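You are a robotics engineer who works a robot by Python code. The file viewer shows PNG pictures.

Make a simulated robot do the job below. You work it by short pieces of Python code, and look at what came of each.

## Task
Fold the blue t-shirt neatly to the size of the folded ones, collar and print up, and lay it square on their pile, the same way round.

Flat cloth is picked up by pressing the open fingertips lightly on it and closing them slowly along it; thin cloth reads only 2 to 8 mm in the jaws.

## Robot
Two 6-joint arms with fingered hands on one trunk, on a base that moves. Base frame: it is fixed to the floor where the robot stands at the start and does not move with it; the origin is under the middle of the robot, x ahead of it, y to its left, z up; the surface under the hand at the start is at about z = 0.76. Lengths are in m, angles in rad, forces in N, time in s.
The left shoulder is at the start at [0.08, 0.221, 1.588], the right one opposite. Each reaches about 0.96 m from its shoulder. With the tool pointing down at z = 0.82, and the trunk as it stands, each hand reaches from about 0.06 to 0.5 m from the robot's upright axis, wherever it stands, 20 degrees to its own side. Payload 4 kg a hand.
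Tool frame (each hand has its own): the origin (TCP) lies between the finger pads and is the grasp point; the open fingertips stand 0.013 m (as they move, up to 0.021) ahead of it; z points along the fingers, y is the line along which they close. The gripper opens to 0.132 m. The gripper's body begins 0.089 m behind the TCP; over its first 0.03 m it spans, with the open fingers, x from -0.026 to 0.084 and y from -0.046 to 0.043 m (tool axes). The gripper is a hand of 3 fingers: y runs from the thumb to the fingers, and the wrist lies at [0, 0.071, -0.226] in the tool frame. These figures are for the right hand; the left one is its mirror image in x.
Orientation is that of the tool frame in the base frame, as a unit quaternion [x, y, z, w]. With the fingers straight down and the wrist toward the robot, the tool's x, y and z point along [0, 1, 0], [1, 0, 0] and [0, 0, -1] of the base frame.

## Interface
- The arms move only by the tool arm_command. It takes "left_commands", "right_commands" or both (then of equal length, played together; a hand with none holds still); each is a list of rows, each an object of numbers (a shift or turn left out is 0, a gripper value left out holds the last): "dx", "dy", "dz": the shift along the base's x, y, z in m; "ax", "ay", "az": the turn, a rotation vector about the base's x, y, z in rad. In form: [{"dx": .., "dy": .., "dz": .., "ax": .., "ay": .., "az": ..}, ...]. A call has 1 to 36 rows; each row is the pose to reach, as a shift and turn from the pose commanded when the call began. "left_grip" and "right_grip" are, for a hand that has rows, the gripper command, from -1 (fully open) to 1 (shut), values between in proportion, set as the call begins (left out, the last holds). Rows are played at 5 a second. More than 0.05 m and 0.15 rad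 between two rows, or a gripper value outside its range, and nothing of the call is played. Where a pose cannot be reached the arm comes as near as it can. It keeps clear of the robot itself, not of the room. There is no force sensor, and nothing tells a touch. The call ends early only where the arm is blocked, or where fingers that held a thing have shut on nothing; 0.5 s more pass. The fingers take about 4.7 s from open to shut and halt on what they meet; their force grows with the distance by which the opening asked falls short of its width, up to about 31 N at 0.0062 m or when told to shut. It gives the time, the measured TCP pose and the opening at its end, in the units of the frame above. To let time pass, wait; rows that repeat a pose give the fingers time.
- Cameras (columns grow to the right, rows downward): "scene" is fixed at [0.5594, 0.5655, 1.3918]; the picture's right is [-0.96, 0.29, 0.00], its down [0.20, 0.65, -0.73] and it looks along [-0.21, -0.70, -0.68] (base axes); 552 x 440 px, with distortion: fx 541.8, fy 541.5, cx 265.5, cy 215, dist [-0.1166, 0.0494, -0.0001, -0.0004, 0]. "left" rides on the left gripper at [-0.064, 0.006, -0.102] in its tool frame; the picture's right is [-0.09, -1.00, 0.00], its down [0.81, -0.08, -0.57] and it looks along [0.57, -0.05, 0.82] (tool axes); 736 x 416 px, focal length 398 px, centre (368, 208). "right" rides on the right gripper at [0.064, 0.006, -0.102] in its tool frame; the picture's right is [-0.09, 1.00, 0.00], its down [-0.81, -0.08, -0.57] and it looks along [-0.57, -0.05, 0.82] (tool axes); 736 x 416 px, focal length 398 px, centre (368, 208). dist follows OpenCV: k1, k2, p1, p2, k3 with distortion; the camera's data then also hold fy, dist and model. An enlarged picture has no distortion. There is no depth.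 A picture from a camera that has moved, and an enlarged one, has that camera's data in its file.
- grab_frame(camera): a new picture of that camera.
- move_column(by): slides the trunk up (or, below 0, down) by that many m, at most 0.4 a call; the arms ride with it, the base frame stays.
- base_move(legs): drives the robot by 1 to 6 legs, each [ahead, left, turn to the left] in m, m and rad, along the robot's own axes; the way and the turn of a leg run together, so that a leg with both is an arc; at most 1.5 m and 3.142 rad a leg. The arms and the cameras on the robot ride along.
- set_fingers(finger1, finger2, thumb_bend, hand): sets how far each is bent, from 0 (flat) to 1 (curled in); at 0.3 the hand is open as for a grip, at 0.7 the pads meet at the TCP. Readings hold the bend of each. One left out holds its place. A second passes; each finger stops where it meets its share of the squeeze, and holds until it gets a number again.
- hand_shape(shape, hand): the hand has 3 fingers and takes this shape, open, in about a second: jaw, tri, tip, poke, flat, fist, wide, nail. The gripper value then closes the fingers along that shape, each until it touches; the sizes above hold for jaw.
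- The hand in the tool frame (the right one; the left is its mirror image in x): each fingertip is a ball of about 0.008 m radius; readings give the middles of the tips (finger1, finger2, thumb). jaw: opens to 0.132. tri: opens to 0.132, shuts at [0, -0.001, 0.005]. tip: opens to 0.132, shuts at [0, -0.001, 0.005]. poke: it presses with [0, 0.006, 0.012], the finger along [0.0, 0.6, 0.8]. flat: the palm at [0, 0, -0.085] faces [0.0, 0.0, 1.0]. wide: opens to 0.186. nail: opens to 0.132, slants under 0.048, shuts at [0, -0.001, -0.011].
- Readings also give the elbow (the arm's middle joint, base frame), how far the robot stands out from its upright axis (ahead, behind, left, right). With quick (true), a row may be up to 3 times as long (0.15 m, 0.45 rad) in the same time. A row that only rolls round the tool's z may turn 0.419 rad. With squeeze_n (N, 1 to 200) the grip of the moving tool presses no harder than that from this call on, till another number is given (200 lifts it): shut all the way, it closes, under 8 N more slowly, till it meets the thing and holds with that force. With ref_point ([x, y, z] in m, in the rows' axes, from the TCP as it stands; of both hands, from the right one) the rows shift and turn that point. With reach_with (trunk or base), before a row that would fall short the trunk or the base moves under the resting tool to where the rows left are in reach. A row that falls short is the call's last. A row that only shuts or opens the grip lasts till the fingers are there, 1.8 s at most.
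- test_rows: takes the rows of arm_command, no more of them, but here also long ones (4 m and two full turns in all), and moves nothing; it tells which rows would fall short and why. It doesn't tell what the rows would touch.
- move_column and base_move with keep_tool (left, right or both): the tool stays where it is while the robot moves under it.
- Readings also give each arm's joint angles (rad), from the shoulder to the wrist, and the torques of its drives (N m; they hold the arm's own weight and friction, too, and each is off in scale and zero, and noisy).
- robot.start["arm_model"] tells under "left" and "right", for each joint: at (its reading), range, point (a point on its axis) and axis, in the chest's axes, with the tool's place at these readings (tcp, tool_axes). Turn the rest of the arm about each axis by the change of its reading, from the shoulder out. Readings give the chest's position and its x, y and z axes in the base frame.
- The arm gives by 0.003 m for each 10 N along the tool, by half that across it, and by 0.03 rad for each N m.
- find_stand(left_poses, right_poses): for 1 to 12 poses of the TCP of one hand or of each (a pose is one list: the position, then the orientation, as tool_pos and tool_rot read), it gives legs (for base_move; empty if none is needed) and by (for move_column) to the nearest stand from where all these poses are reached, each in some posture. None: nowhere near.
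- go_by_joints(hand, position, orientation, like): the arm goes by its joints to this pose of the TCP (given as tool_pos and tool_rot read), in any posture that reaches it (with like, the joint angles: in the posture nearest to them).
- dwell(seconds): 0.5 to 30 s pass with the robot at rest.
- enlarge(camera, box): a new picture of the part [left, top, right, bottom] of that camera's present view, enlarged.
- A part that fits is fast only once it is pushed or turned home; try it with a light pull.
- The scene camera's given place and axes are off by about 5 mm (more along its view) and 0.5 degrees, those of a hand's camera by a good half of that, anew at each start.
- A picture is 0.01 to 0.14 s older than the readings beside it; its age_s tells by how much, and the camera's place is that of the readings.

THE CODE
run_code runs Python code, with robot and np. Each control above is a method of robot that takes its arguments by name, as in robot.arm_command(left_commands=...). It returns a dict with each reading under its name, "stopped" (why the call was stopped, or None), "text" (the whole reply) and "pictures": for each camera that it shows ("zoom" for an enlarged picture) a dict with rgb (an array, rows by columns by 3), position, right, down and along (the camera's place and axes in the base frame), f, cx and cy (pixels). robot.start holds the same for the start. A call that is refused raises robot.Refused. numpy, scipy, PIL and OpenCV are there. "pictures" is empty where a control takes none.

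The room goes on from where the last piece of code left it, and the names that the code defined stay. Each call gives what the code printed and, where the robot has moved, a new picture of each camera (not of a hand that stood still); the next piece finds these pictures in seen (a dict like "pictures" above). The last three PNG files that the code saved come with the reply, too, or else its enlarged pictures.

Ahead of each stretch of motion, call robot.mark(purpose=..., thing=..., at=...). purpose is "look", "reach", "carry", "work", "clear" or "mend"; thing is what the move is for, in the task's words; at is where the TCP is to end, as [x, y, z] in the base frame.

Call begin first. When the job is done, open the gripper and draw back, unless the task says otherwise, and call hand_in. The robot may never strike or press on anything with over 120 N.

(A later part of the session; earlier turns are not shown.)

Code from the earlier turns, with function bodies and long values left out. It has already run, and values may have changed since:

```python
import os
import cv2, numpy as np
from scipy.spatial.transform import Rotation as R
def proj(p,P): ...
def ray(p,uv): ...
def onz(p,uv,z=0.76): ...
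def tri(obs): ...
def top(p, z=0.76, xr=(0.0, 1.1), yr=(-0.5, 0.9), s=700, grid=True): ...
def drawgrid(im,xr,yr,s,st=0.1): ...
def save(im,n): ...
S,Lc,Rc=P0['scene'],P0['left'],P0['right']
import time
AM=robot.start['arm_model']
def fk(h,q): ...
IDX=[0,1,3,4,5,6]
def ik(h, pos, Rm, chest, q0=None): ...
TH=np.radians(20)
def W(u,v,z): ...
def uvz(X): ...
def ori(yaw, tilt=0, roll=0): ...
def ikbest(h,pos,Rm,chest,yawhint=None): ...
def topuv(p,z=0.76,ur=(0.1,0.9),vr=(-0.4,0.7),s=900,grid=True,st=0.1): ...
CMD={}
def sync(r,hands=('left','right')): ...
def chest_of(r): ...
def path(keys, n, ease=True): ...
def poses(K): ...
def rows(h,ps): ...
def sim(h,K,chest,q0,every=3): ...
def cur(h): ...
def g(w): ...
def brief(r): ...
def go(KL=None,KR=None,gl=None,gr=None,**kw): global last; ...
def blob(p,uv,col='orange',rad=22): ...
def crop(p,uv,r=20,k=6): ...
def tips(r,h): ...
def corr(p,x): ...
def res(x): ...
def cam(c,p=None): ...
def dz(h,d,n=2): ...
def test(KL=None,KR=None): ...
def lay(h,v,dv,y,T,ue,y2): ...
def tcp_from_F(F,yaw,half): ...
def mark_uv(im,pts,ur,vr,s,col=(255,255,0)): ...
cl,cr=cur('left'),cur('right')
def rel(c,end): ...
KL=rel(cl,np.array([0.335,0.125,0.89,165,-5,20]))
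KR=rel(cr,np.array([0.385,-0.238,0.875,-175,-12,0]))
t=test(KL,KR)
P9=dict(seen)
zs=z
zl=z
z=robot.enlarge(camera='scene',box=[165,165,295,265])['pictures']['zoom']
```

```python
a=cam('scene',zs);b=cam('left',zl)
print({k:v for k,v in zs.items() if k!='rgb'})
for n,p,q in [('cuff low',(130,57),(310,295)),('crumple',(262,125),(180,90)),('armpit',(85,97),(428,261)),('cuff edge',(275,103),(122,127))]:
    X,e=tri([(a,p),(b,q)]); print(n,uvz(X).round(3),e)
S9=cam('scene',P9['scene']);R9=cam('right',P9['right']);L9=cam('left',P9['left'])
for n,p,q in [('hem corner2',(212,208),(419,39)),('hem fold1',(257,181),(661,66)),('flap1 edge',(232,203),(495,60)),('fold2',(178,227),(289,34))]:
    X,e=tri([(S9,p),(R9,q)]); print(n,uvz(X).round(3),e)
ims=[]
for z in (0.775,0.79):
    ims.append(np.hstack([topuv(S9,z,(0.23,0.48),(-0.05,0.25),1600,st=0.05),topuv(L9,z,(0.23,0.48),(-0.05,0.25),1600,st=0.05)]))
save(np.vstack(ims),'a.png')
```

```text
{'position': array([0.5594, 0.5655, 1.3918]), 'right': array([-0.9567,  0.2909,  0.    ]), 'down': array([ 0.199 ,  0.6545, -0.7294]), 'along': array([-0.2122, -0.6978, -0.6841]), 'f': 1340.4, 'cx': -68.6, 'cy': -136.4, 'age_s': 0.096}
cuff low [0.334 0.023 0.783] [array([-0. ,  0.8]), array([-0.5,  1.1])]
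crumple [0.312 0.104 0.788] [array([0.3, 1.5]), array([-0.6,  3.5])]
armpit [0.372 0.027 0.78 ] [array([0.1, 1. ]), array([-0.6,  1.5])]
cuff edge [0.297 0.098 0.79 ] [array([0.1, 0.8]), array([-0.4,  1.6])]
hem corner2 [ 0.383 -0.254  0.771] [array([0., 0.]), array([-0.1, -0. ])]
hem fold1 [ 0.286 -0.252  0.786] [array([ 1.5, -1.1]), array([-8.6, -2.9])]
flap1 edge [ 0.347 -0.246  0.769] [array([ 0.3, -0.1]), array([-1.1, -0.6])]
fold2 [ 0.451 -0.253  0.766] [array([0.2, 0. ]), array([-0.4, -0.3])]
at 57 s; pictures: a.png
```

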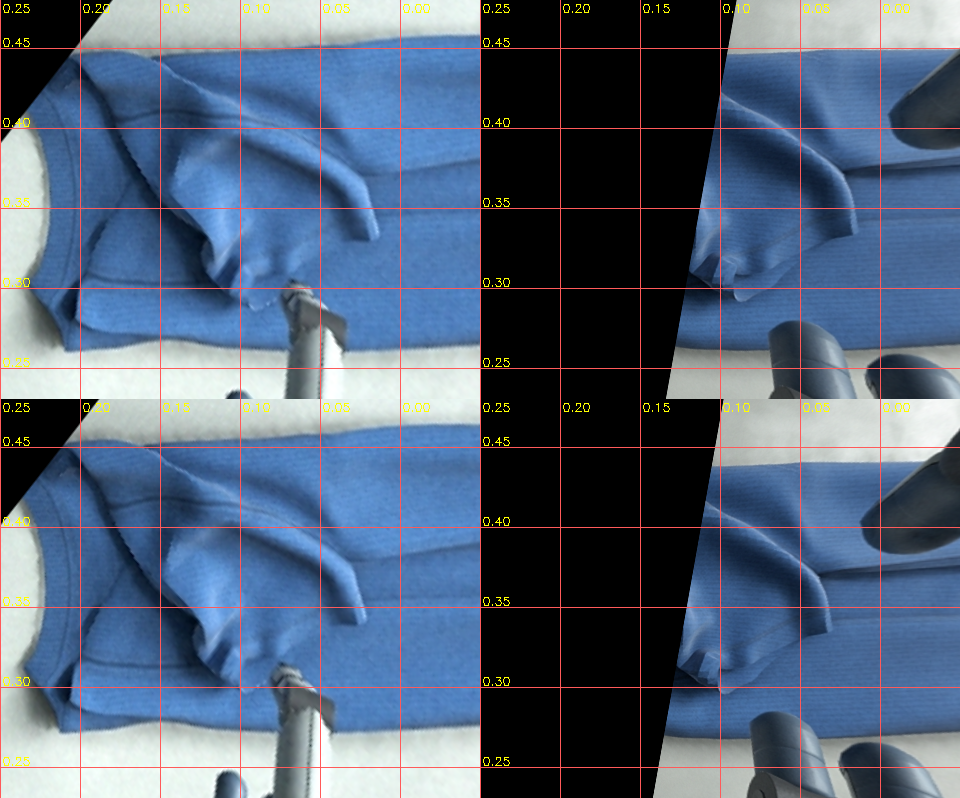

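```python
T0=np.array([0.428,0.040]); yw=151
yv=np.array([np.cos(np.radians(yw)),np.sin(np.radians(yw))])
def strokepose(half,z=0.7808): 
    p=T0+half*yv; return [p[0],p[1],z,yw,np.degrees(np.arcsin(0.00425/half)),6]
h0,h1=0.019,0.070
s0=np.array(strokepose(h0))
KA=path([cur('left'),s0+[-0.005,0.01,0.05,0,-2,2],s0+[0,0,0.015,0,0,0],s0],11)
KB=np.array([strokepose(h0+(h1-h0)*(i+1)/19) for i in range(19)])
t=test(np.vstack([KA,KB]))
if 'every row is in reach' in t:
    robot.mark(purpose='reach',thing='blue t-shirt sleeve',at=W(*s0[:3]).tolist())
    r=go(KA,None,g(0.022))
```

```text
every row is in reach
t 59.2 stopped None chest [0.0012, 0.0001, 1.4871] [-0.0022, -0.0046, 0.349]
left [0.413  0.0476 0.7814] cmd [0.4114 0.0492 0.7808] w 0.0221 [0.64, 0.64, 0.63] [[-0.0118, 0.019, 0.0055], [0.0128, 0.0191, 0.0044], [0.001, -0.0189, 0.0041]] 
   q [-0.408, -0.031, 0.0, 1.431, 0.176, -0.941, 2.997] tau [-0.73, 6.32, -0.26, 5.05, 0.3, -0.12, 0.01]
right [ 0.3849 -0.2382  0.8748] cmd [ 0.385 -0.238  0.875] w 0.0502 [0.55, 0.54, 0.55] [[0.0118, 0.0327, 0.0048], [-0.0116, 0.0338, 0.0058], [-0.0002, -0.034, 0.004]] 
   q [0.136, -0.506, 0.0, 2.014, 0.286, -0.635, 2.77] tau [-0.75, 0.42, 0.31, 7.37, 0.39, 0.83, -0.19]
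at 59 s; pictures: scene, left
```

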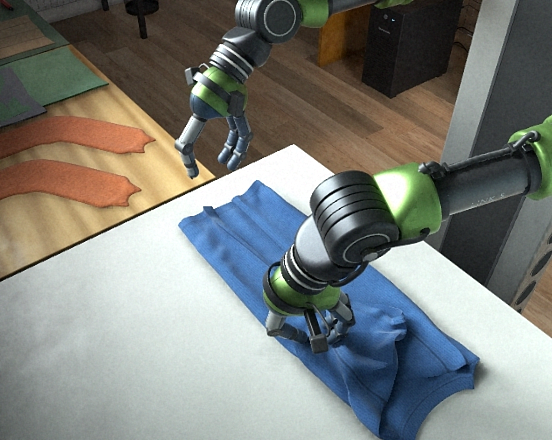

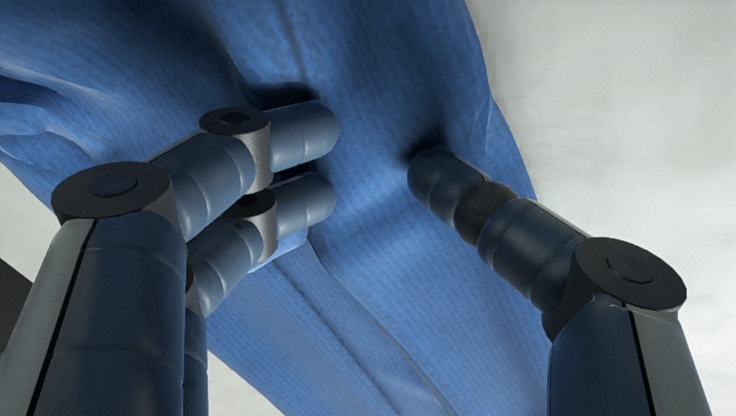

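```python
robot.mark(purpose='work',thing='blue t-shirt sleeve',at=W(*KB[-1,:3]).tolist())
r=go(KB[:10],None,g(2*(h0+(h1-h0)*10/19)-0.016))
```

```text
t 62.4 stopped None chest [0.0013, 0.0001, 1.487] [-0.0022, -0.0046, 0.349]
left [0.3878 0.0616 0.7801] cmd [0.3879 0.0622 0.7808] w 0.0269 [0.65, 0.64, 0.6] [[-0.0125, 0.017, 0.0036], [0.0128, 0.0191, 0.0044], [0.0002, -0.0232, 0.0037]] 
   q [-0.391, -0.183, 0.0, 1.566, 0.213, -0.794, 2.96] tau [-0.06, 4.29, -0.02, 6.87, 0.15, 0.15, 0.02]
right [ 0.3849 -0.2382  0.8748] cmd [ 0.385 -0.238  0.875] w 0.0502 [0.55, 0.54, 0.55] [[0.0118, 0.0327, 0.0048], [-0.0116, 0.0338, 0.0058], [-0.0002, -0.034, 0.004]] 
   q [0.136, -0.506, 0.0, 2.014, 0.286, -0.635, 2.77] tau [-1.12, -0.21, -0.27, 7.75, 0.38, 0.73, -0.21]
at 62 s; pictures: scene, left
```

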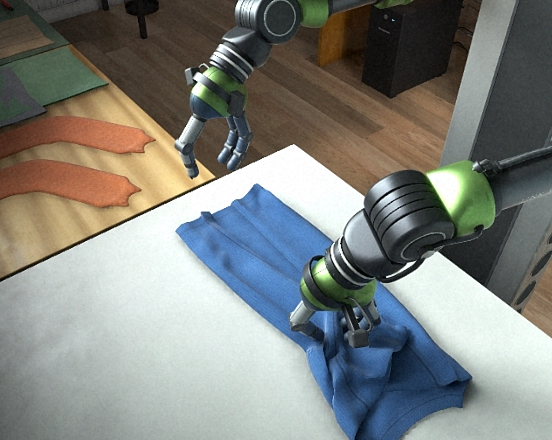

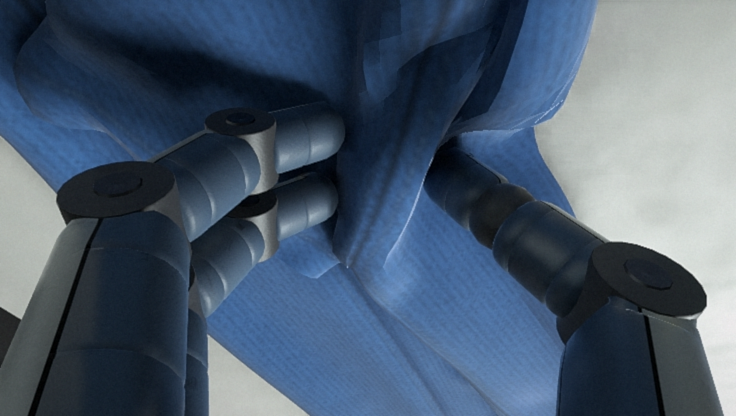

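```python
print(r['text']); print(g(2*(h0+(h1-h0)*10/19)-0.016))
print(open('now.json').read()[:1500] if False else '')
save(topuv(cam('scene'),0.77,(0.2,0.6),(-0.32,0.3),1600,st=0.05),'a.png')
z=robot.enlarge(camera='scene',box=[260,250,500,440])['pictures']['zoom']; save(z['rgb'],'b.png')
```

```text
time_s: 62.4
left_tool_pos: [0.3434, 0.1905, 0.7801]
left_tool_rot: [-0.647, 0.759, 0.0, -0.07]
left_width: 0.0269
left_shape: jaw
left_bend: [0.65, 0.64, 0.6]
left_fingertips: [[-0.0125, 0.017, 0.0036], [0.0128, 0.0191, 0.0044], [0.0002, -0.0232, 0.0037]]
left_joint angles: [-0.391, -0.183, 0.0, 1.566, 0.213, -0.794, 2.96]
left_joint torques: [-0.06, 4.29, -0.02, 6.87, 0.15, 0.15, 0.02]
left_elbow: [-0.031, 0.236, 1.112]
right_tool_pos: [0.4432, -0.0922, 0.8748]
right_tool_rot: [0.838, -0.536, 0.058, -0.085]
right_width: 0.0502
right_shape: jaw
right_bend: [0.55, 0.54, 0.55]
right_fingertips: [[0.0118, 0.0327, 0.0048], [-0.0116, 0.0338, 0.0058], [-0.0002, -0.034, 0.004]]
right_joint angles: [0.136, -0.506, 0.0, 2.014, 0.286, -0.635, 2.77]
right_joint torques: [-1.12, -0.21, -0.27, 7.75, 0.38, 0.73, -0.21]
right_elbow: [0.006, -0.212, 1.141]
left joints allow a turn about the tool's z of: [2.443, 0.0]
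trunk travel left (down, up): [-0.74, 0.1]
robot x, y, heading: [-0.0022, -0.0046, 0.349]
stands out: [0.46, 0.29, 0.31, 0.33]
chest position: [0.0013, 0.0001, 1.487]
chest axes: [[0.9396, 0.3423, -0.0008], [-0.3423, 0.9396, 0.0002], [0.0008, 0.0001, 1.0]]
-0.14673046251993616
at 62 s; pictures: a.png, b.png
```

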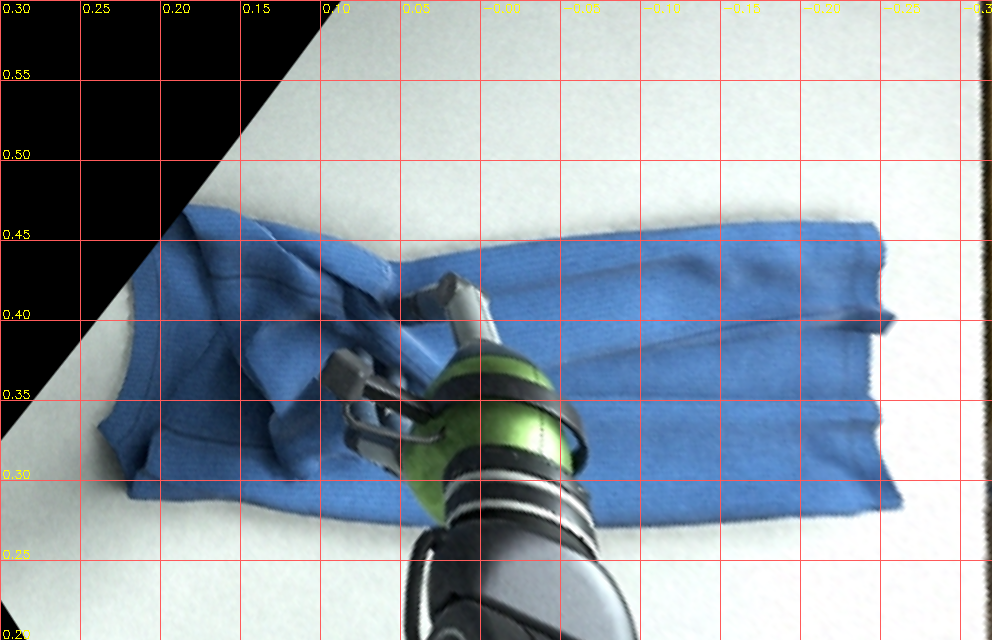

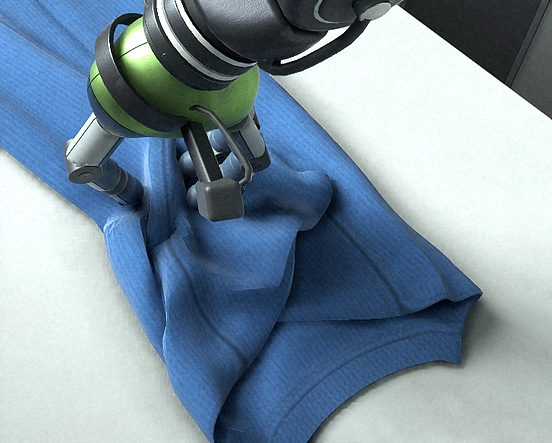

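```python
q=robot.grab_frame(camera='left'); print(q['text']); print([k for k in q])
print(open('printed.txt').read()[-300:]); print(os.listdir('pics')[-10:])
save(q['pictures']['left']['rgb'],'a.png')
```

```text
taken
['stopped', 'text', 'taken', 'pictures']

['022_right.json', '067_right.json', '026_left.png', '005_zoom.json', '035_scene.png', '001_scene.json', '068_zoom.json', '000_right.json', '043_scene.png', '077_left.json']
at 62 s; pictures: a.png
```

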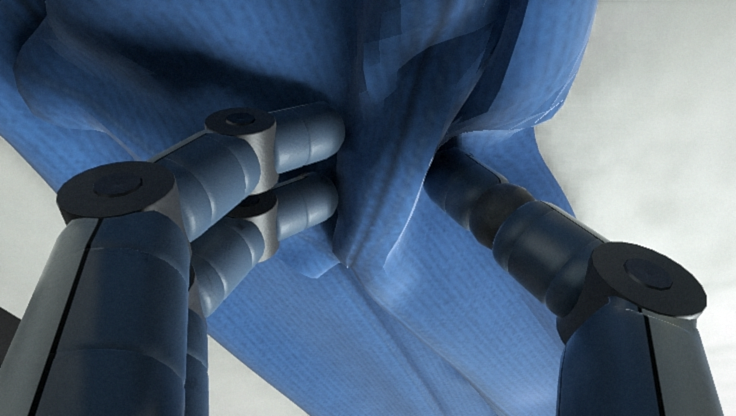

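```python
robot.mark(purpose='mend',thing='blue t-shirt sleeve',at=CMD['left'][0].tolist())
r=robot.set_fingers(finger1=0.48,finger2=0.48,thumb_bend=0.49,hand='left'); last=r; brief(r)
for c in ('left',): save(robot.grab_frame(camera=c)['pictures'][c]['rgb'],c+'.png')
save(topuv(cam('scene',robot.grab_frame(camera='scene')['pictures']['scene']),0.77,(0.2,0.6),(-0.32,0.3),1600,st=0.05),'a.png')
```

```text
t 63.3 stopped None chest [0.0007, -0.0, 1.487] [-0.0022, -0.0046, 0.349]
left [0.3873 0.0621 0.7808] cmd [0.3879 0.0622 0.7808] w 0.0714 [0.48, 0.48, 0.5] [[-0.0115, 0.0437, 0.0055], [0.0125, 0.0429, 0.0061], [0.0006, -0.0415, 0.0039]] 
   q [-0.389, -0.187, 0.0, 1.571, 0.215, -0.792, 2.957] tau [-0.14, 3.86, 0.1, 5.62, 0.12, 0.28, -0.04]
right [ 0.3846 -0.2382  0.8749] cmd [ 0.385 -0.238  0.875] w 0.0502 [0.55, 0.54, 0.55] [[0.0118, 0.0327, 0.0048], [-0.0116, 0.0338, 0.0058], [-0.0002, -0.034, 0.004]] 
   q [0.136, -0.504, 0.0, 2.014, 0.286, -0.635, 2.77] tau [-0.64, 0.3, -0.36, 7.63, 0.33, 0.68, -0.19]
at 63 s; pictures: scene, left, left.png, a.png
```

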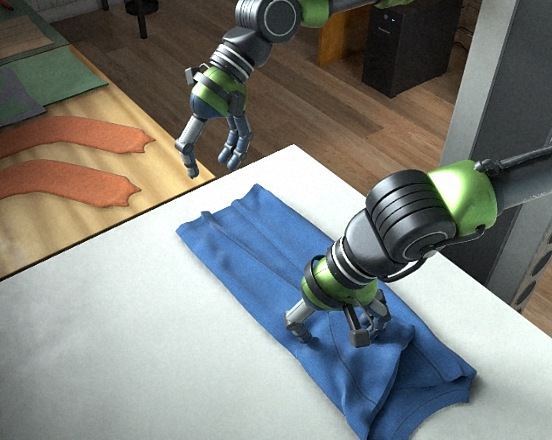

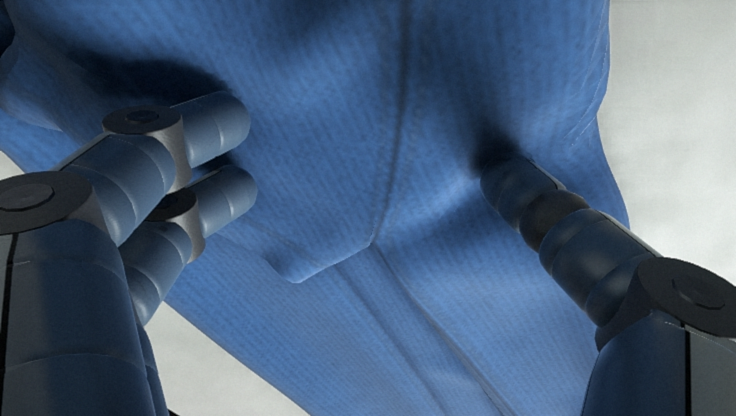

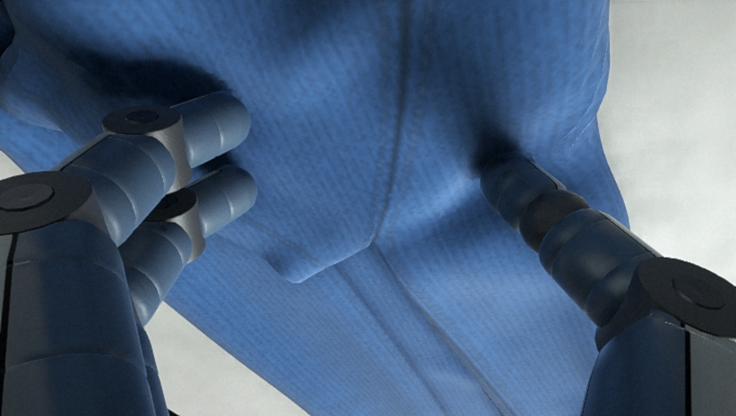

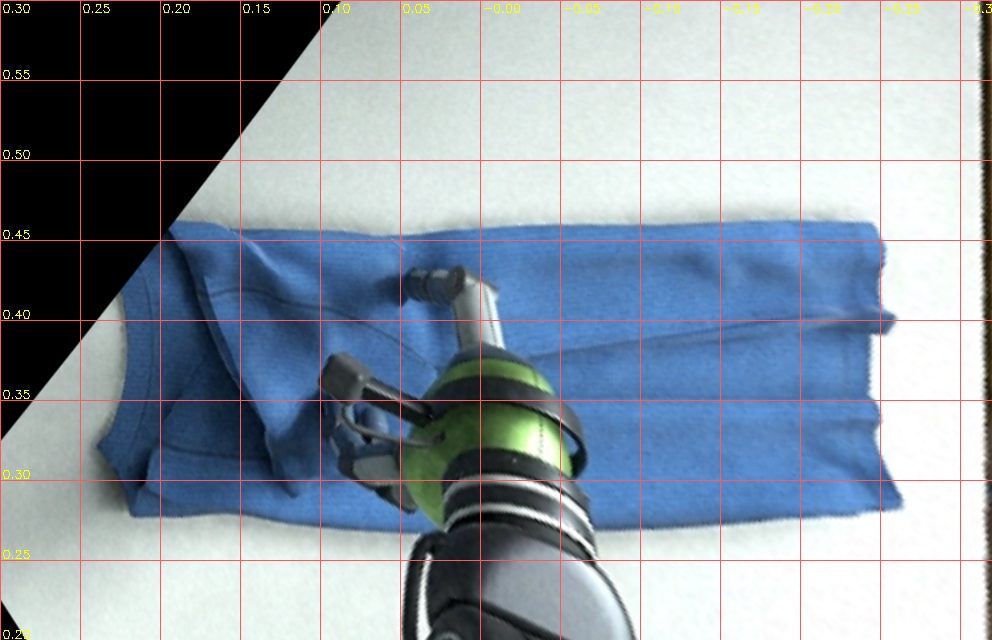

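```python
def segd(a,b,c,d):
    t=np.linspace(0,1,9)[:,None]; P=a+(b-a)*t; e=d-c; L=max(e@e,1e-12)
    s=np.clip((P-c)@e/L,0,1)[:,None]; return np.linalg.norm(P-(c+s*e),axis=1).min()
def caps(h,q):
    p,Rm,J=fk(h,q); sx=-1 if h=='left' else 1
    T=lambda x,y,z:p+Rm@np.array([x,y,z])
    return [(J[1],J[3],0.055),(J[3],J[5],0.05),(J[5],J[5],0.065),(J[5],T(0,0,-0.125),0.048),(T(sx*0.064,0.006,-0.102),T(sx*0.05,0.006,-0.15),0.024),(T(0,0,-0.09),p,0.028)]
def clear(qL,qR):
    A,B=caps('left',qL),caps('right',qR)
    d=min(segd(a[0],a[1],b[0],b[1])-a[2]-b[2] for a in A for b in B)
    db=1
    for C in (A,B):
        for a in C[:3]:
            P=a[0]+(a[1]-a[0])*np.linspace(0.3,1,6)[:,None]
            dx=np.maximum(np.maximum(P[:,0]-0.02,-0.25-P[:,0]),0); dy=np.maximum(np.abs(P[:,1])-0.12,0)
            db=min(db,np.hypot(dx,dy).min()-a[2])
    return d,db
def stand(u,v,h,cz): p=W(u,v,cz); return (p[0],p[1],cz,TH+np.radians(h))
def solve(h,k,ch,q0=None):
    p,Rm=W(*k[:3]),ori(*k[3:6])
    if q0 is None:
        Rz=R.from_euler('z',ch[3]).as_matrix(); sh=np.array(ch[:3])+Rz@np.array(AM[h]['point'][1]); w=p+Rm@np.array([0,0.071,-0.226])
        th=np.arctan2(w[1]-sh[1],w[0]-sh[0]); rel=(TH+np.radians(k[3])-th+np.pi)%(2*np.pi)-np.pi
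        s=1 if h=='left' else -1
        q0=[s*((th-ch[3]+np.pi)%(2*np.pi)-np.pi),0.1,0,1.4,s*0.5*np.sign(rel),-1.2,s*rel*0.9]
    return ik(h,p,Rm,ch,q0)
def keys(yR):
    sg=1 if yR>0 else -1
    rl,rr=5,-15*sg
    L=[(0.437,-0.235,0.775,90,4,rl),(0.437,0.0,0.95,90,-5,rl),(0.435,0.195,0.80,90,-15,rl),(0.435,0.0,0.78,90,4,rl)]
    Rr=[(0.31,-0.235,0.775,yR,4*sg,rr),(0.31,0.0,0.95,yR,-5*sg,rr),(0.308,0.195,0.80,yR,-15*sg,rr),(0.308,0.0,0.78,yR,4*sg,rr)]
    return L,Rr
print(uvz(ori(90,0,5)[:,2]),uvz(ori(90,0,-15)[:,2]),uvz(ori(-90,0,15)[:,2]))
t0=time.time()
for yR in (90,-90):
  L,Rr=keys(yR)
  for cz in (1.487,):
    for h in (0,-30,-55):
      for vb in (0,0.12,0.24,0.34):
        ch=stand(0,vb,h,cz); o=''
        for a,b in zip(L,Rr):
            qL,eL=solve('left',a,ch);qR,eR=solve('right',b,ch)
            o+=' | '+(('L%.3f R%.3f  '%(eL,eR)) if max(eL,eR)>1e-3 else '%6.3f %6.3f  '%clear(qL,qR))
        print(yR,cz,h,vb,o)
print(time.time()-t0)
```

```text
[-0.08715574  0.         -0.9961947 ] [ 0.25881905 -0.         -0.96592583] [ 0.25881905  0.         -0.96592583]
90 1.487 0 0  | L0.011 R0.000   | L0.000 R0.056   | L0.000 R0.023   | -0.008  0.059  
90 1.487 0 0.12  | L0.069 R0.000   | L0.000 R0.021   | L0.000 R0.013   |  0.030  0.062  
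90 1.487 0 0.24  | L0.138 R0.000   |  0.027  0.058   | L0.000 R0.013   | L0.010 R0.000  
90 1.487 0 0.34  | L0.202 R0.000   |  0.045  0.020   |  0.013  0.059   | L0.057 R0.000  
90 1.487 -30 0  |  0.052  0.062   | L0.000 R0.025   | L0.000 R0.052   | -0.020  0.026  
90 1.487 -30 0.12  |  0.071  0.058   | -0.002  0.051   | -0.071  0.010   |  0.025  0.056  
90 1.487 -30 0.24  | L0.066 R0.000   |  0.035  0.063   | -0.031  0.023   |  0.053  0.062  
90 1.487 -30 0.34  | L0.128 R0.000   |  0.052  0.060   |  0.005  0.041   |  0.070  0.059  
90 1.487 -55 0  |  0.043  0.047   | -0.083 -0.048   | L0.019 R0.062   | -0.037 -0.029  
90 1.487 -55 0.12  |  0.066  0.058   | -0.035 -0.004   | L0.000 R0.015   |  0.004  0.018  
90 1.487 -55 0.24  | L0.002 R0.000   |  0.025  0.044   | -0.038 -0.032   |  0.044  0.048  
90 1.487 -55 0.34  | L0.060 R0.000   |  0.049  0.055   | -0.018 -0.000   |  0.064  0.058  
-90 1.487 0 0  | L0.011 R0.000   |  0.031  0.064   | -0.019  0.035   |  0.031  0.065  
-90 1.487 0 0.12  | L0.069 R0.000   |  0.031  0.060   |  0.031  0.058   |  0.031  0.051  
-90 1.487 0 0.24  | L0.138 R0.000   |  0.031 -0.011   |  0.031  0.064   | L0.010 R0.000  
-90 1.487 0 0.34  | L0.202 R0.000   | L0.000 R0.003   |  0.031  0.063   | L0.057 R0.000  
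-90 1.487 -30 0  |  0.031  0.058   |  0.031  0.030   | -0.060  0.010   |  0.031  0.042  
-90 1.487 -30 0.12  |  0.031  0.068   |  0.031  0.058   | -0.005  0.021   |  0.031  0.061  
-90 1.487 -30 0.24  | L0.066 R0.000   |  0.031  0.059   |  0.031  0.037   |  0.031  0.058  
-90 1.487 -30 0.34  | L0.128 R0.003   |  0.031  0.060   |  0.031  0.059   |  0.031  0.066  
-90 1.487 -55 0  |  0.031  0.060   | -0.010 -0.048   | L0.019 R0.000   |  0.031 -0.029  
-90 1.487 -55 0.12  |  0.031  0.075   |  0.031 -0.004   | -0.056  0.003   |  0.031  0.018  
-90 1.487 -55 0.24  | L0.002 R0.011   |  0.031  0.046   |  0.015 -0.032   |  0.031  0.060  
-90 1.487 -55 0.34  | L0.060 R0.051   |  0.031  0.064   |  0.031 -0.000   |  0.031  0.071  
2.7590880393981934
at 63 s; pictures: none, as the robot has not moved
```

```python
L,Rr=keys(-90)
out=[]
for cz in (1.487,1.44,1.40,1.36):
    for h in (0,-8,-16,-24):
      for vb in (0.04,0.08,0.12,0.16,0.2):
        ch=stand(0,vb,h,cz); ok=True;cs=[];mj=[]
        for a,b in zip(L,Rr):
            qL,eL=solve('left',a,ch);qR,eR=solve('right',b,ch)
            if max(eL,eR)>1e-3: ok=False;break
            cs.append(clear(qL,qR)); mj.append([qL[3],qR[3],2.007-abs(qL[5]),2.007-abs(qR[5]),3-abs(qL[6])])
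        if ok:
            cs=np.array(cs);mj=np.array(mj); out.append((cz,h,vb,*cs.min(0).round(3),*mj.min(0).round(2)))
for o in out:
    if o[3]>0.012 and o[4]>0.03: print(np.array(o))
```

```text
[  1.4   -16.      0.12    0.015   0.042   0.56    1.69    0.34    0.12    0.59 ]
at 63 s; pictures: none, as the robot has not moved
```

```python
def to_body(K,st):
    # poses meant for stand st=(u,v,h,cz), put as they would lie from the present stand
    c=chest_of(last); b=last['robot x, y, heading']; u0,v0,_=uvz([b[0],b[1],0]); h0=np.degrees(b[2]-TH)
    K=np.array([list(k)+[0]*(6-len(k)) for k in K],float); d=np.radians(h0-st[2]); Rz=np.array([[np.cos(d),-np.sin(d)],[np.sin(d),np.cos(d)]])
    K[:,:2]=(K[:,:2]-np.array(st[:2]))@Rz.T+np.array([u0,v0]); K[:,2]+=c[2]-st[3]; K[:,3]+=h0-st[2]; return K
def seqs(rl=8,rr=8,tl=-15,tr=8):
    L=[(0.441,-0.235,0.86,90,2,rl),(0.441,-0.235,0.775,90,4,rl),(0.441,-0.12,0.89,90,0,rl),(0.441,0.0,0.97,90,-5,rl),(0.44,0.1,0.9,90,-10,rl),(0.439,0.195,0.80,90,tl,rl),(0.439,0.195,0.88,90,tl/2,rl),(0.435,0.0,0.86,90,4,rl),(0.435,0.0,0.78,90,4,rl)]
    Rr=[(0.303,-0.235,0.86,-90,-2,rr),(0.303,-0.235,0.775,-90,-4,rr),(0.302,-0.12,0.89,-90,0,rr+4),(0.301,0.0,0.97,-90,3,rr+8),(0.3,0.1,0.9,-90,5,rr+8),(0.299,0.195,0.80,-90,tr,rr+6),(0.299,0.195,0.88,-90,tr/2,rr+6),(0.3,0.0,0.86,-90,-4,rr+3),(0.3,0.0,0.78,-90,-4,rr)]
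    return L,Rr
for st in [(0,0.12,-16,1.40),(0,0.14,-18,1.40),(0,0.12,-16,1.42),(0,0.16,-22,1.40)]:
    L,Rr=seqs(); print(st); ch=stand(*st); o=''
    for a,b in zip(L,Rr):
        qL,eL=solve('left',a,ch);qR,eR=solve('right',b,ch)
        o+=' | '+(('L%.3f R%.3f'%(eL,eR)) if max(eL,eR)>1e-3 else '%.3f %.3f'%clear(qL,qR))
    print(o)
    KL=np.vstack([cur('left')+[0,0,0.08,0,0,0],to_body(L,st)]);KR=np.vstack([cur('right')+[0,0,0.03,30,0,0],to_body(Rr,st)])
    test(KL,KR)
```

```text
(0, 0.12, -16, 1.4)
 | L0.000 R0.018 | 0.035 0.053 | 0.044 0.044 | 0.053 0.063 | 0.053 0.056 | 0.037 0.053 | 0.015 0.054 | 0.038 0.061 | 0.032 0.060
right hand would fall short: row 1, 2, 3, 4 (row 1: the arm would meet the robot's body; short by 0.019 m and 0.332 rad; another posture of the arm reaches the last pose; with reach_with the robot looks for a place from which the rows are in reach)
(0, 0.14, -18, 1.4)
 | L0.000 R0.023 | L0.003 R0.000 | 0.044 0.043 | 0.053 0.061 | 0.053 0.058 | 0.045 0.049 | 0.023 0.053 | 0.038 0.059 | 0.032 0.059
right hand would fall short: row 1, 2, 3, 4 (row 1: the arm would meet the robot's body; short by 0.019 m and 0.332 rad; another posture of the arm reaches the last pose; with reach_with the robot looks for a place from which the rows are in reach)
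(0, 0.12, -16, 1.42)
 | L0.000 R0.011 | L0.006 R0.000 | 0.044 0.044 | 0.053 0.063 | 0.053 0.056 | 0.042 0.053 | 0.021 0.053 | 0.038 0.061 | 0.032 0.060
left hand would fall short: row 3 (row 3: the arm is stretched; short by 0.007 m and 0.0 rad; another posture of the arm reaches the last pose; with reach_with the robot looks for a place from which the rows are in reach)
right hand would fall short: row 1, 2, 3, 4 (row 1: the arm would meet the robot's body; short by 0.019 m and 0.332 rad; another posture of the arm reaches the last pose; with reach_with the robot looks for a place from which the rows are in reach)
(0, 0.16, -22, 1.4)
 | L0.000 R0.025 | L0.004 R0.000 | 0.044 0.046 | 0.053 0.060 | 0.053 0.059 | 0.050 0.040 | 0.030 0.048 | 0.038 0.059 | 0.032 0.059
right hand would fall short: row 1, 2, 3, 4 (row 1: the arm would meet the robot's body; short by 0.019 m and 0.332 rad; another posture of the arm reaches the last pose; with reach_with the robot looks for a place from which the rows are in reach)
at 63 s; pictures: scene
```

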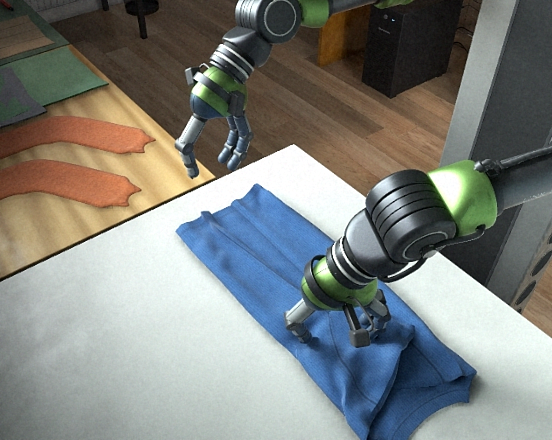

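```python
ch=stand(-0.003,-0.003,0,1.487)
for tag,h,k in [('ok','right',(0.29,-0.232,0.786,-179,-10,0)),('ok','left',(0.29,0.199,0.786,163,-10,0)),('ok','right',(0.28,-0.224,0.786,-172,0,0)),('ok','left',(0.27,0.187,0.786,161,0,0)),('ok','right',(0.385,-0.238,0.875,-175,-12,0)),('ok','left',(0.28,0.187,0.786,161,-12,0)),
                ('bad','right',(0.29,-0.238,0.786,-177,-12,0)),('bad','left',(0.29,0.207,0.786,165,-15,0)),('bad','right',(0.27,-0.244,.786,-163,0,0)),('bad','right',(0.385,-0.238,0.905,-145,-12,0))]:
    q,e=solve(h,k,ch); print(tag,h,round(e,4),q[IDX].round(2),'elbow',fk(h,q)[2][3].round(3))
for k in [(0.385,-0.238,0.905,-145,-12,0),(0.385,-0.238,0.905,-160,-12,0),(0.42,-0.24,0.92,-150,-4,0),(0.42,-0.24,0.92,-120,0,0)]:
    q,e=solve('right',k,ch); print(k,fk('right',q)[2][3].round(3)); test(None,[k])
```

```text
ok right 0.0 [ 0.09 -0.64  1.81  0.26 -0.32  2.82] elbow [-0.116 -0.204 -0.325]
ok left 0.0 [ 0.12 -0.62  1.8   0.75 -0.47  2.17] elbow [-0.111  0.198 -0.327]
ok right 0.0 [ 0.07 -0.59  1.84  0.24 -0.58  2.78] elbow [-0.1   -0.209 -0.334]
ok left 0.0 [-0.06 -0.6   1.85  0.32 -0.59  2.66] elbow [-0.105  0.231 -0.331]
ok right 0.0 [ 0.12 -0.49  2.    0.28 -0.64  2.79] elbow [-0.065 -0.204 -0.35 ]
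ok left 0.0 [ 0.08 -0.66  1.8   0.87 -0.42  2.06] elbow [-0.122  0.205 -0.321]
bad right 0.0 [ 0.19 -0.64  1.8   0.64 -0.33  2.38] elbow [-0.115 -0.184 -0.323]
bad left 0.0 [ 0.23 -0.65  1.78  1.07 -0.46  1.82] elbow [-0.115  0.175 -0.322]
bad right 0.0 [ 0.3  -0.59  1.84  0.57 -0.73  2.21] elbow [-0.094 -0.169 -0.333]
bad right 0.0 [ 0.35 -0.4   2.03  0.79 -1.15  2.02] elbow [-0.03  -0.182 -0.36 ]
(0.385, -0.238, 0.905, -145, -12, 0) [-0.03  -0.182 -0.36 ]
right hand would fall short: row 1 (row 1: the arm would meet the robot's body; short by 0.019 m and 0.332 rad; the last pose is in reach with the trunk moved by 0.05 m; with reach_with the robot looks for a place from which the rows are in reach)
(0.385, -0.238, 0.905, -160, -12, 0) [-0.053 -0.188 -0.353]
right hand would fall short: row 1 (row 1: the arm would meet the robot's body; short by 0.007 m and 0.07 rad; the last pose is in reach with the trunk moved by 0.1 m; with reach_with the robot looks for a place from which the rows are in reach)
(0.42, -0.24, 0.92, -150, -4, 0) [ 0.013 -0.208 -0.371]
every row is in reach
(0.42, -0.24, 0.92, -120, 0, 0) [ 0.055 -0.216 -0.376]
every row is in reach
at 63 s; pictures: scene
```

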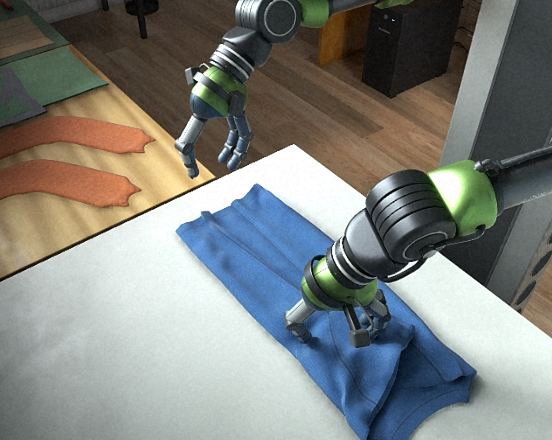

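```python
def seqs(yl=102,yr=-104,rl=7,rr=8):
    L=[(0.445,-0.235,0.83,yl,2,rl),(0.445,-0.235,0.775,yl,4,rl),(0.441,-0.12,0.89,95,0,rl),(0.441,0.0,0.97,90,-5,rl),(0.44,0.1,0.9,90,-10,rl),(0.439,0.195,0.80,90,-18,rl),(0.439,0.195,0.88,90,-10,rl),(0.435,0.0,0.86,90,4,rl),(0.435,0.0,0.78,90,4,rl)]
    Rr=[(0.299,-0.235,0.83,yr,-2,rr),(0.299,-0.235,0.775,yr,-4,rr),(0.302,-0.12,0.89,-97,0,rr+6),(0.301,0.0,0.97,-90,3,rr+12),(0.3,0.1,0.9,-90,5,rr+10),(0.299,0.195,0.80,-90,14,rr+6),(0.299,0.195,0.88,-90,4,rr+6),(0.3,0.0,0.86,-90,-4,rr+3),(0.3,0.0,0.78,-90,-4,rr)]
    return L,Rr
for st in [(0,0.14,-16,1.40),(0,0.16,-20,1.40),(0,0.18,-24,1.39)]:
    L,Rr=seqs(); print(st); ch=stand(*st); o=''
    for a,b in zip(L,Rr):
        qL,eL=solve('left',a,ch);qR,eR=solve('right',b,ch)
        o+=' | '+(('L%.3f R%.3f'%(eL,eR)) if max(eL,eR)>1e-3 else '%.3f %.3f q4L %.2f q6R %.2f'%(*clear(qL,qR),qL[3],qR[5]))
    print(o)
    KL=np.vstack([cur('left')+[0,0,0.08,0,0,0],to_body(L,st)]);KR=np.vstack([[0.42,-0.245,0.9,-150,-3,0],to_body(Rr,st)])
    test(KL,KR)
```

```text
(0, 0.14, -16, 1.4)
 | 0.047 0.041 q4L 0.81 q6R -1.93 | L0.002 R0.000 | 0.047 0.037 q4L 1.49 q6R -1.80 | 0.059 0.062 q4L 1.95 q6R -1.66 | 0.055 0.059 q4L 1.97 q6R -1.36 | 0.036 0.051 q4L 1.72 q6R -1.20 | 0.029 0.053 q4L 1.98 q6R -1.31 | 0.035 0.058 q4L 1.69 q6R -1.58 | 0.030 0.058 q4L 1.47 q6R -1.46
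every row is in reach
(0, 0.16, -20, 1.4)
 | 0.047 0.060 q4L 0.80 q6R -1.94 | L0.003 R0.000 | 0.047 0.041 q4L 1.50 q6R -1.84 | 0.059 0.061 q4L 1.97 q6R -1.72 | 0.055 0.060 q4L 2.00 q6R -1.40 | 0.042 0.042 q4L 1.75 q6R -1.21 | 0.036 0.049 q4L 2.01 q6R -1.33 | 0.035 0.058 q4L 1.70 q6R -1.64 | 0.030 0.058 q4L 1.48 q6R -1.52
every row is in reach
(0, 0.18, -24, 1.39)
 | 0.047 0.066 q4L 0.83 q6R -1.97 | 0.048 0.067 q4L 0.28 q6R -1.87 | 0.047 0.046 q4L 1.52 q6R -1.89 | 0.059 0.060 q4L 2.00 q6R -1.80 | 0.055 0.060 q4L 2.04 q6R -1.47 | 0.046 0.034 q4L 1.81 q6R -1.25 | 0.040 0.043 q4L 2.07 q6R -1.39 | 0.035 0.058 q4L 1.74 q6R -1.72 | 0.030 0.058 q4L 1.52 q6R -1.59
every row is in reach
at 63 s; pictures: scene
```

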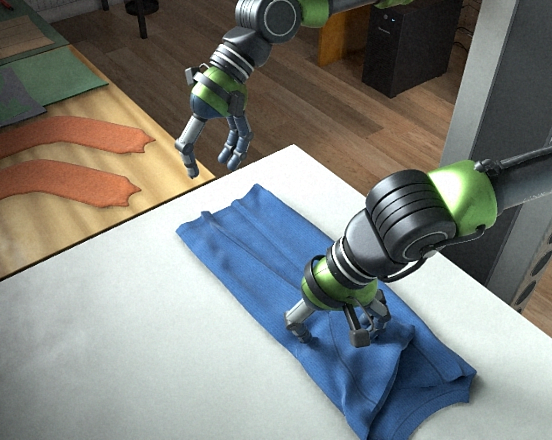

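```python
for st in [(0,0.125,-18,1.39),(0,0.13,-19,1.395),(0.01,0.13,-18,1.395)]:
    L,Rr=seqs(yl=104,yr=-106); print(st); ch=stand(*st); o=''
    for a,b in zip(L,Rr):
        qL,eL=solve('left',a,ch);qR,eR=solve('right',b,ch)
        o+=' | '+(('L%.3f R%.3f'%(eL,eR)) if max(eL,eR)>1e-3 else '%.3f %.3f %.2f %.2f'%(*clear(qL,qR),qL[3],qR[5]))
    print(o)
st=(0.0,0.125,-18,1.39)
hl=to_body([(0.445,-0.235,0.84,104,2,7)],st)[0]; hr=to_body([(0.299,-0.235,0.84,-106,-2,8)],st)[0]
print(hl,hr)
cl,cr=cur('left'),cur('right')
KL=path([cl,cl+[0,0,0.05,-2,0,0],(0.46,0.0,0.91,138,3,7),hl],20)
KR=path([cr,(0.405,-0.25,0.90,-150,-4,0),(0.40,-0.27,0.925,-115,-2,4),hr],20)
test(KL,KR)
L,Rr=seqs(yl=104,yr=-106)
test(np.vstack([KL[::2],to_body(L,st)]),np.vstack([KR[::2],to_body(Rr,st)]))
```

```text
(0, 0.125, -18, 1.39)
 | 0.048 0.039 1.01 -1.89 | 0.050 0.040 0.70 -1.79 | 0.047 0.047 1.59 -1.78 | 0.059 0.064 2.02 -1.67 | 0.055 0.055 2.03 -1.39 | 0.021 0.044 1.77 -1.22 | 0.015 0.052 2.03 -1.33 | 0.035 0.061 1.78 -1.57 | 0.030 0.060 1.56 -1.44
(0, 0.13, -19, 1.395)
 | 0.048 0.043 0.99 -1.88 | 0.050 0.045 0.67 -1.79 | 0.047 0.047 1.58 -1.78 | 0.059 0.063 2.02 -1.67 | 0.055 0.056 2.02 -1.38 | 0.024 0.043 1.76 -1.21 | 0.018 0.049 2.02 -1.32 | 0.035 0.061 1.77 -1.57 | 0.030 0.060 1.55 -1.45
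(0.01, 0.13, -18, 1.395)
 | 0.048 0.035 1.00 -1.90 | 0.050 0.037 0.68 -1.81 | 0.047 0.044 1.59 -1.78 | 0.059 0.064 2.03 -1.65 | 0.055 0.056 2.04 -1.37 | 0.025 0.039 1.78 -1.21 | 0.020 0.045 2.04 -1.32 | 0.035 0.061 1.78 -1.56 | 0.030 0.060 1.56 -1.44
[  0.53081216  -0.20847312   0.937      121.99622705   2.           7.        ] [  0.39195494  -0.25358046   0.937      -88.00377295  -2.           8.        ]
every row is in reach
every row is in reach
at 63 s; pictures: scene
```

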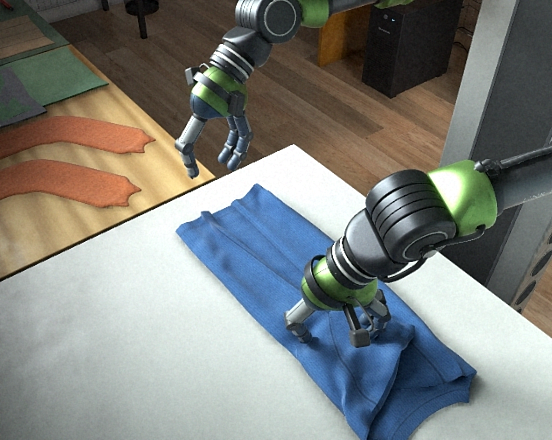

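```python
robot.mark(purpose='reach',thing='blue t-shirt hem',at=W(0.445,-0.235,0.776).tolist())
r=go(KL,KR,None,g(0.045))
save(topuv(cam('scene',robot.grab_frame(camera='scene')['pictures']['scene']),0.77,(0.2,0.6),(-0.32,0.3),1600,st=0.05),'a.png')
```

```text
t 68.6 stopped None chest [0.0034, -0.0005, 1.487] [-0.0022, -0.0046, 0.349]
left [ 0.5309 -0.2094  0.936 ] cmd [ 0.5308 -0.2085  0.937 ] w 0.0736 [0.48, 0.48, 0.49] [[-0.0115, 0.0437, 0.0055], [0.0116, 0.0438, 0.0052], [-0.0002, -0.0448, 0.0036]] 
   q [-0.688, 0.541, 0.0, 1.077, 0.344, -1.031, 2.77] tau [-0.49, 17.75, -0.35, 7.7, 0.22, 0.21, 0.04]
right [ 0.3913 -0.2537  0.9366] cmd [ 0.392  -0.2536  0.937 ] w 0.0445 [0.57, 0.57, 0.56] [[0.0119, 0.0296, 0.0053], [-0.0125, 0.0293, 0.0056], [0.0005, -0.0319, 0.0035]] 
   q [0.377, -0.206, 0.0, 2.023, 0.77, -1.92, 1.342] tau [-0.92, 4.14, -0.58, 7.66, 0.76, 0.1, -0.2]
at 69 s; pictures: scene, right, left, a.png
```

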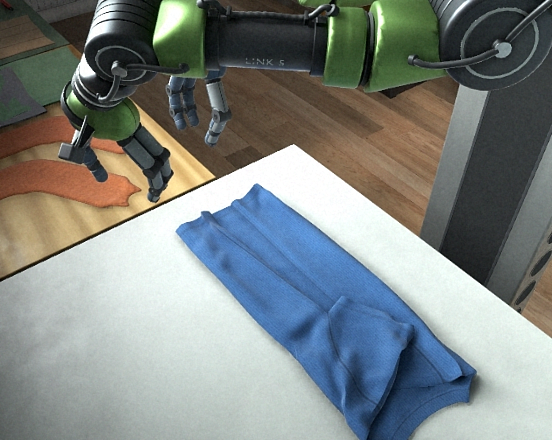

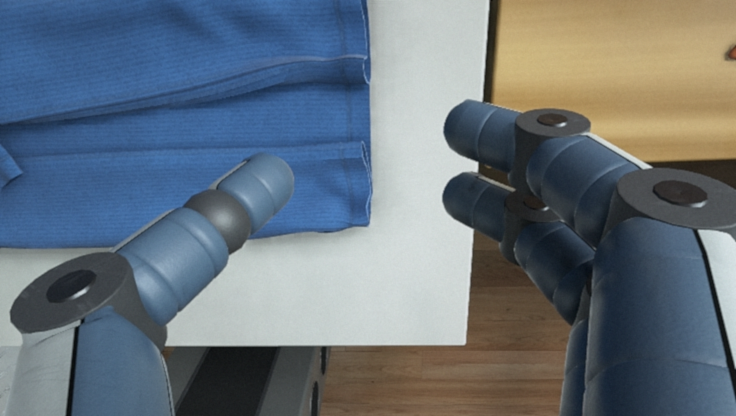

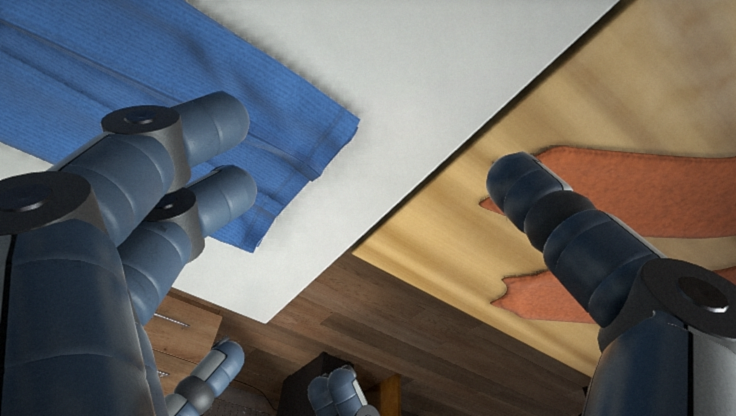

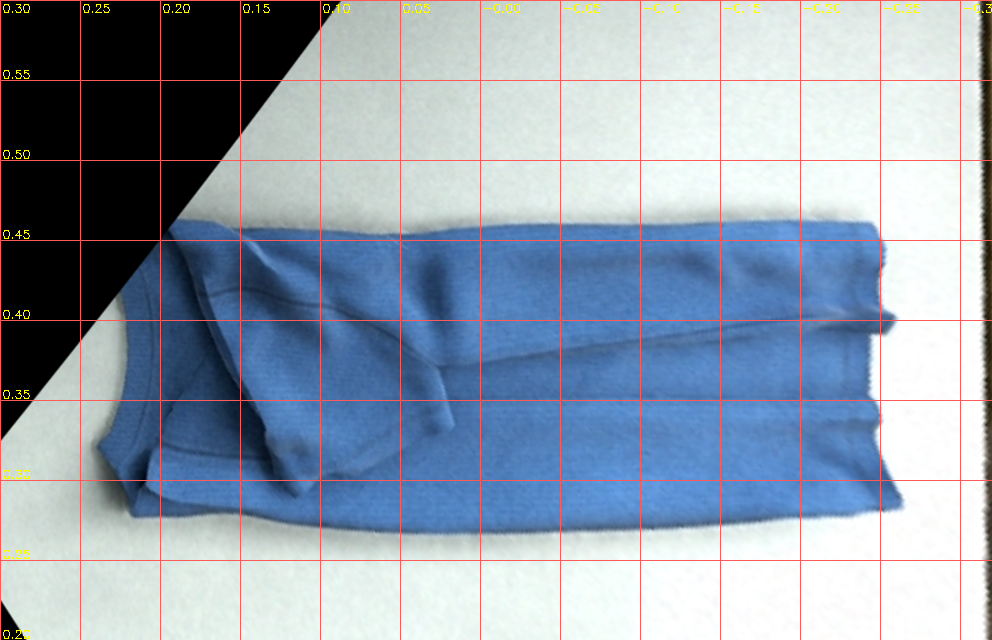

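```python
P10=dict(seen)
def bodyline(p,uv,base):
    d=ray(p,uv)[:2];o=np.asarray(p['position'])[:2]; c,s=np.cos(-base[2]),np.sin(-base[2]); Rz=np.array([[c,-s],[s,c]])
    return Rz@(o-np.array(base[:2])),Rz@d/np.linalg.norm(d)
def inter(ls):
    A=np.zeros((2,2));b=np.zeros(2)
    for o,d in ls: M=np.eye(2)-np.outer(d,d);A+=M;b+=M@o
    return np.linalg.solve(A,b)
b0=(0.0017,-0.0027,0.003);b1=(-0.0022,-0.0046,0.349)
Sn=cam('scene');Rn=cam('right')
print('front right',inter([bodyline(cam('scene',S),(438,252),b0),bodyline(Sn,(420,236),b1)]))
print('front right',inter([bodyline(Rn,(310,350),b1),bodyline(Sn,(420,236),b1)]))
print('dark strip R',inter([bodyline(Rn,(278,350),b1),bodyline(Sn,(437,248),b1)]))
print('dark strip L',inter([bodyline(Rn,(208,350),b1),bodyline(Sn,(487,287),b1)]))
print('front left',inter([bodyline(Rn,(172,350),b1),bodyline(Sn,(511,305),b1)]))
save(np.hstack([topuv(cam('left'),0.768,(0.2,0.55),(-0.33,0.0),1600,st=0.05),topuv(Rn,0.768,(0.2,0.55),(-0.33,0.0),1600,st=0.05)]),'b.png')
```

```text
front right [-0.08439982 -0.13320803]
front right [-0.05232455 -0.11412461]
dark strip R [-0.04748771 -0.06315231]
dark strip L [-0.06455485  0.06420866]
front left [-0.06136069  0.12493395]
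at 69 s; pictures: b.png
```

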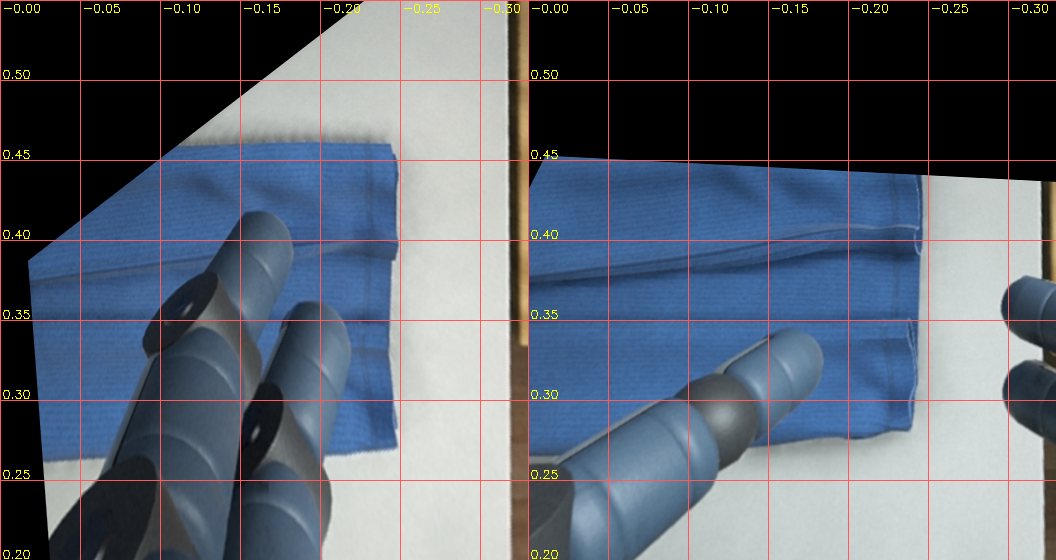

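```python
def leg_to(u,v,h):
    b=last['robot x, y, heading']; tgt=W(u,v,0)[:2]-np.array(b[:2]); phi=TH+np.radians(h)-b[2]
    a=-(b[2]+phi/2); d=np.array([[np.cos(a),-np.sin(a)],[np.sin(a),np.cos(a)]])@tgt/np.sinc(phi/2/np.pi)
    return [float(d[0]),float(d[1]),float(phi)]
lg=leg_to(0.0,0.125,-18); print(lg)
r=robot.base_move(legs=[lg]); last=r; sync(r); brief(r)
if not r['stopped']:
    r=robot.move_column(by=-0.097); last=r; sync(r); brief(r)
print(cur('left'),cur('right'),uvz([*r['robot x, y, heading'][:2],0]))
```

```text
[-0.0165893149529326, 0.12808205058489175, -0.3140934149601134]
t 70.8 stopped None chest [-0.0376, 0.119, 1.487] [-0.0388, 0.1226, 0.045]
left [ 0.4485 -0.229   0.9359] cmd [ 0.4485 -0.229   0.9359] w 0.0736 [0.48, 0.48, 0.49] [[-0.0115, 0.0437, 0.0055], [0.0116, 0.0438, 0.0052], [-0.0002, -0.0448, 0.0036]] 
   q [-0.686, 0.539, 0.0, 1.079, 0.344, -1.033, 2.77] tau [-0.15, 18.59, -0.43, 7.82, 0.25, 0.16, 0.06]
right [ 0.3018 -0.2306  0.9363] cmd [ 0.3018 -0.2306  0.9363] w 0.0445 [0.57, 0.57, 0.56] [[0.0119, 0.0296, 0.0053], [-0.0125, 0.0293, 0.0056], [0.0005, -0.0319, 0.0035]] 
   q [0.377, -0.206, 0.0, 2.023, 0.77, -1.92, 1.342] tau [-0.74, 4.22, -0.1, 7.06, 0.79, 0.05, -0.2]
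t 72.5 stopped None chest [-0.0377, 0.1199, 1.39] [-0.0387, 0.1225, 0.045]
left [ 0.4487 -0.2281  0.8397] cmd [ 0.4487 -0.2281  0.8397] w 0.0736 [0.48, 0.48, 0.49] [[-0.0115, 0.0437, 0.0055], [0.0116, 0.0438, 0.0052], [-0.0002, -0.0448, 0.0036]] 
   q [-0.686, 0.539, 0.0, 1.082, 0.344, -1.035, 2.772] tau [-0.1, 19.25, -0.23, 7.39, 0.32, 0.36, -0.03]
right [ 0.3019 -0.2297  0.8405] cmd [ 0.3019 -0.2297  0.8405] w 0.0445 [0.57, 0.57, 0.56] [[0.0119, 0.0296, 0.0053], [-0.0125, 0.0293, 0.0056], [0.0005, -0.0319, 0.0035]] 
   q [0.375, -0.208, 0.0, 2.026, 0.77, -1.922, 1.344] tau [-0.42, 4.81, -0.04, 6.98, 0.77, 0.15, -0.21]
[  0.44873538  -0.22813475   0.8397     104.75133008   2.11856756   7.14633214] [   0.30193917   -0.22972329    0.8405     -105.30209932   -1.85225914    8.11563482] [0.00553136 0.12834853 0.        ]
at 72 s; pictures: scene, right, left
```

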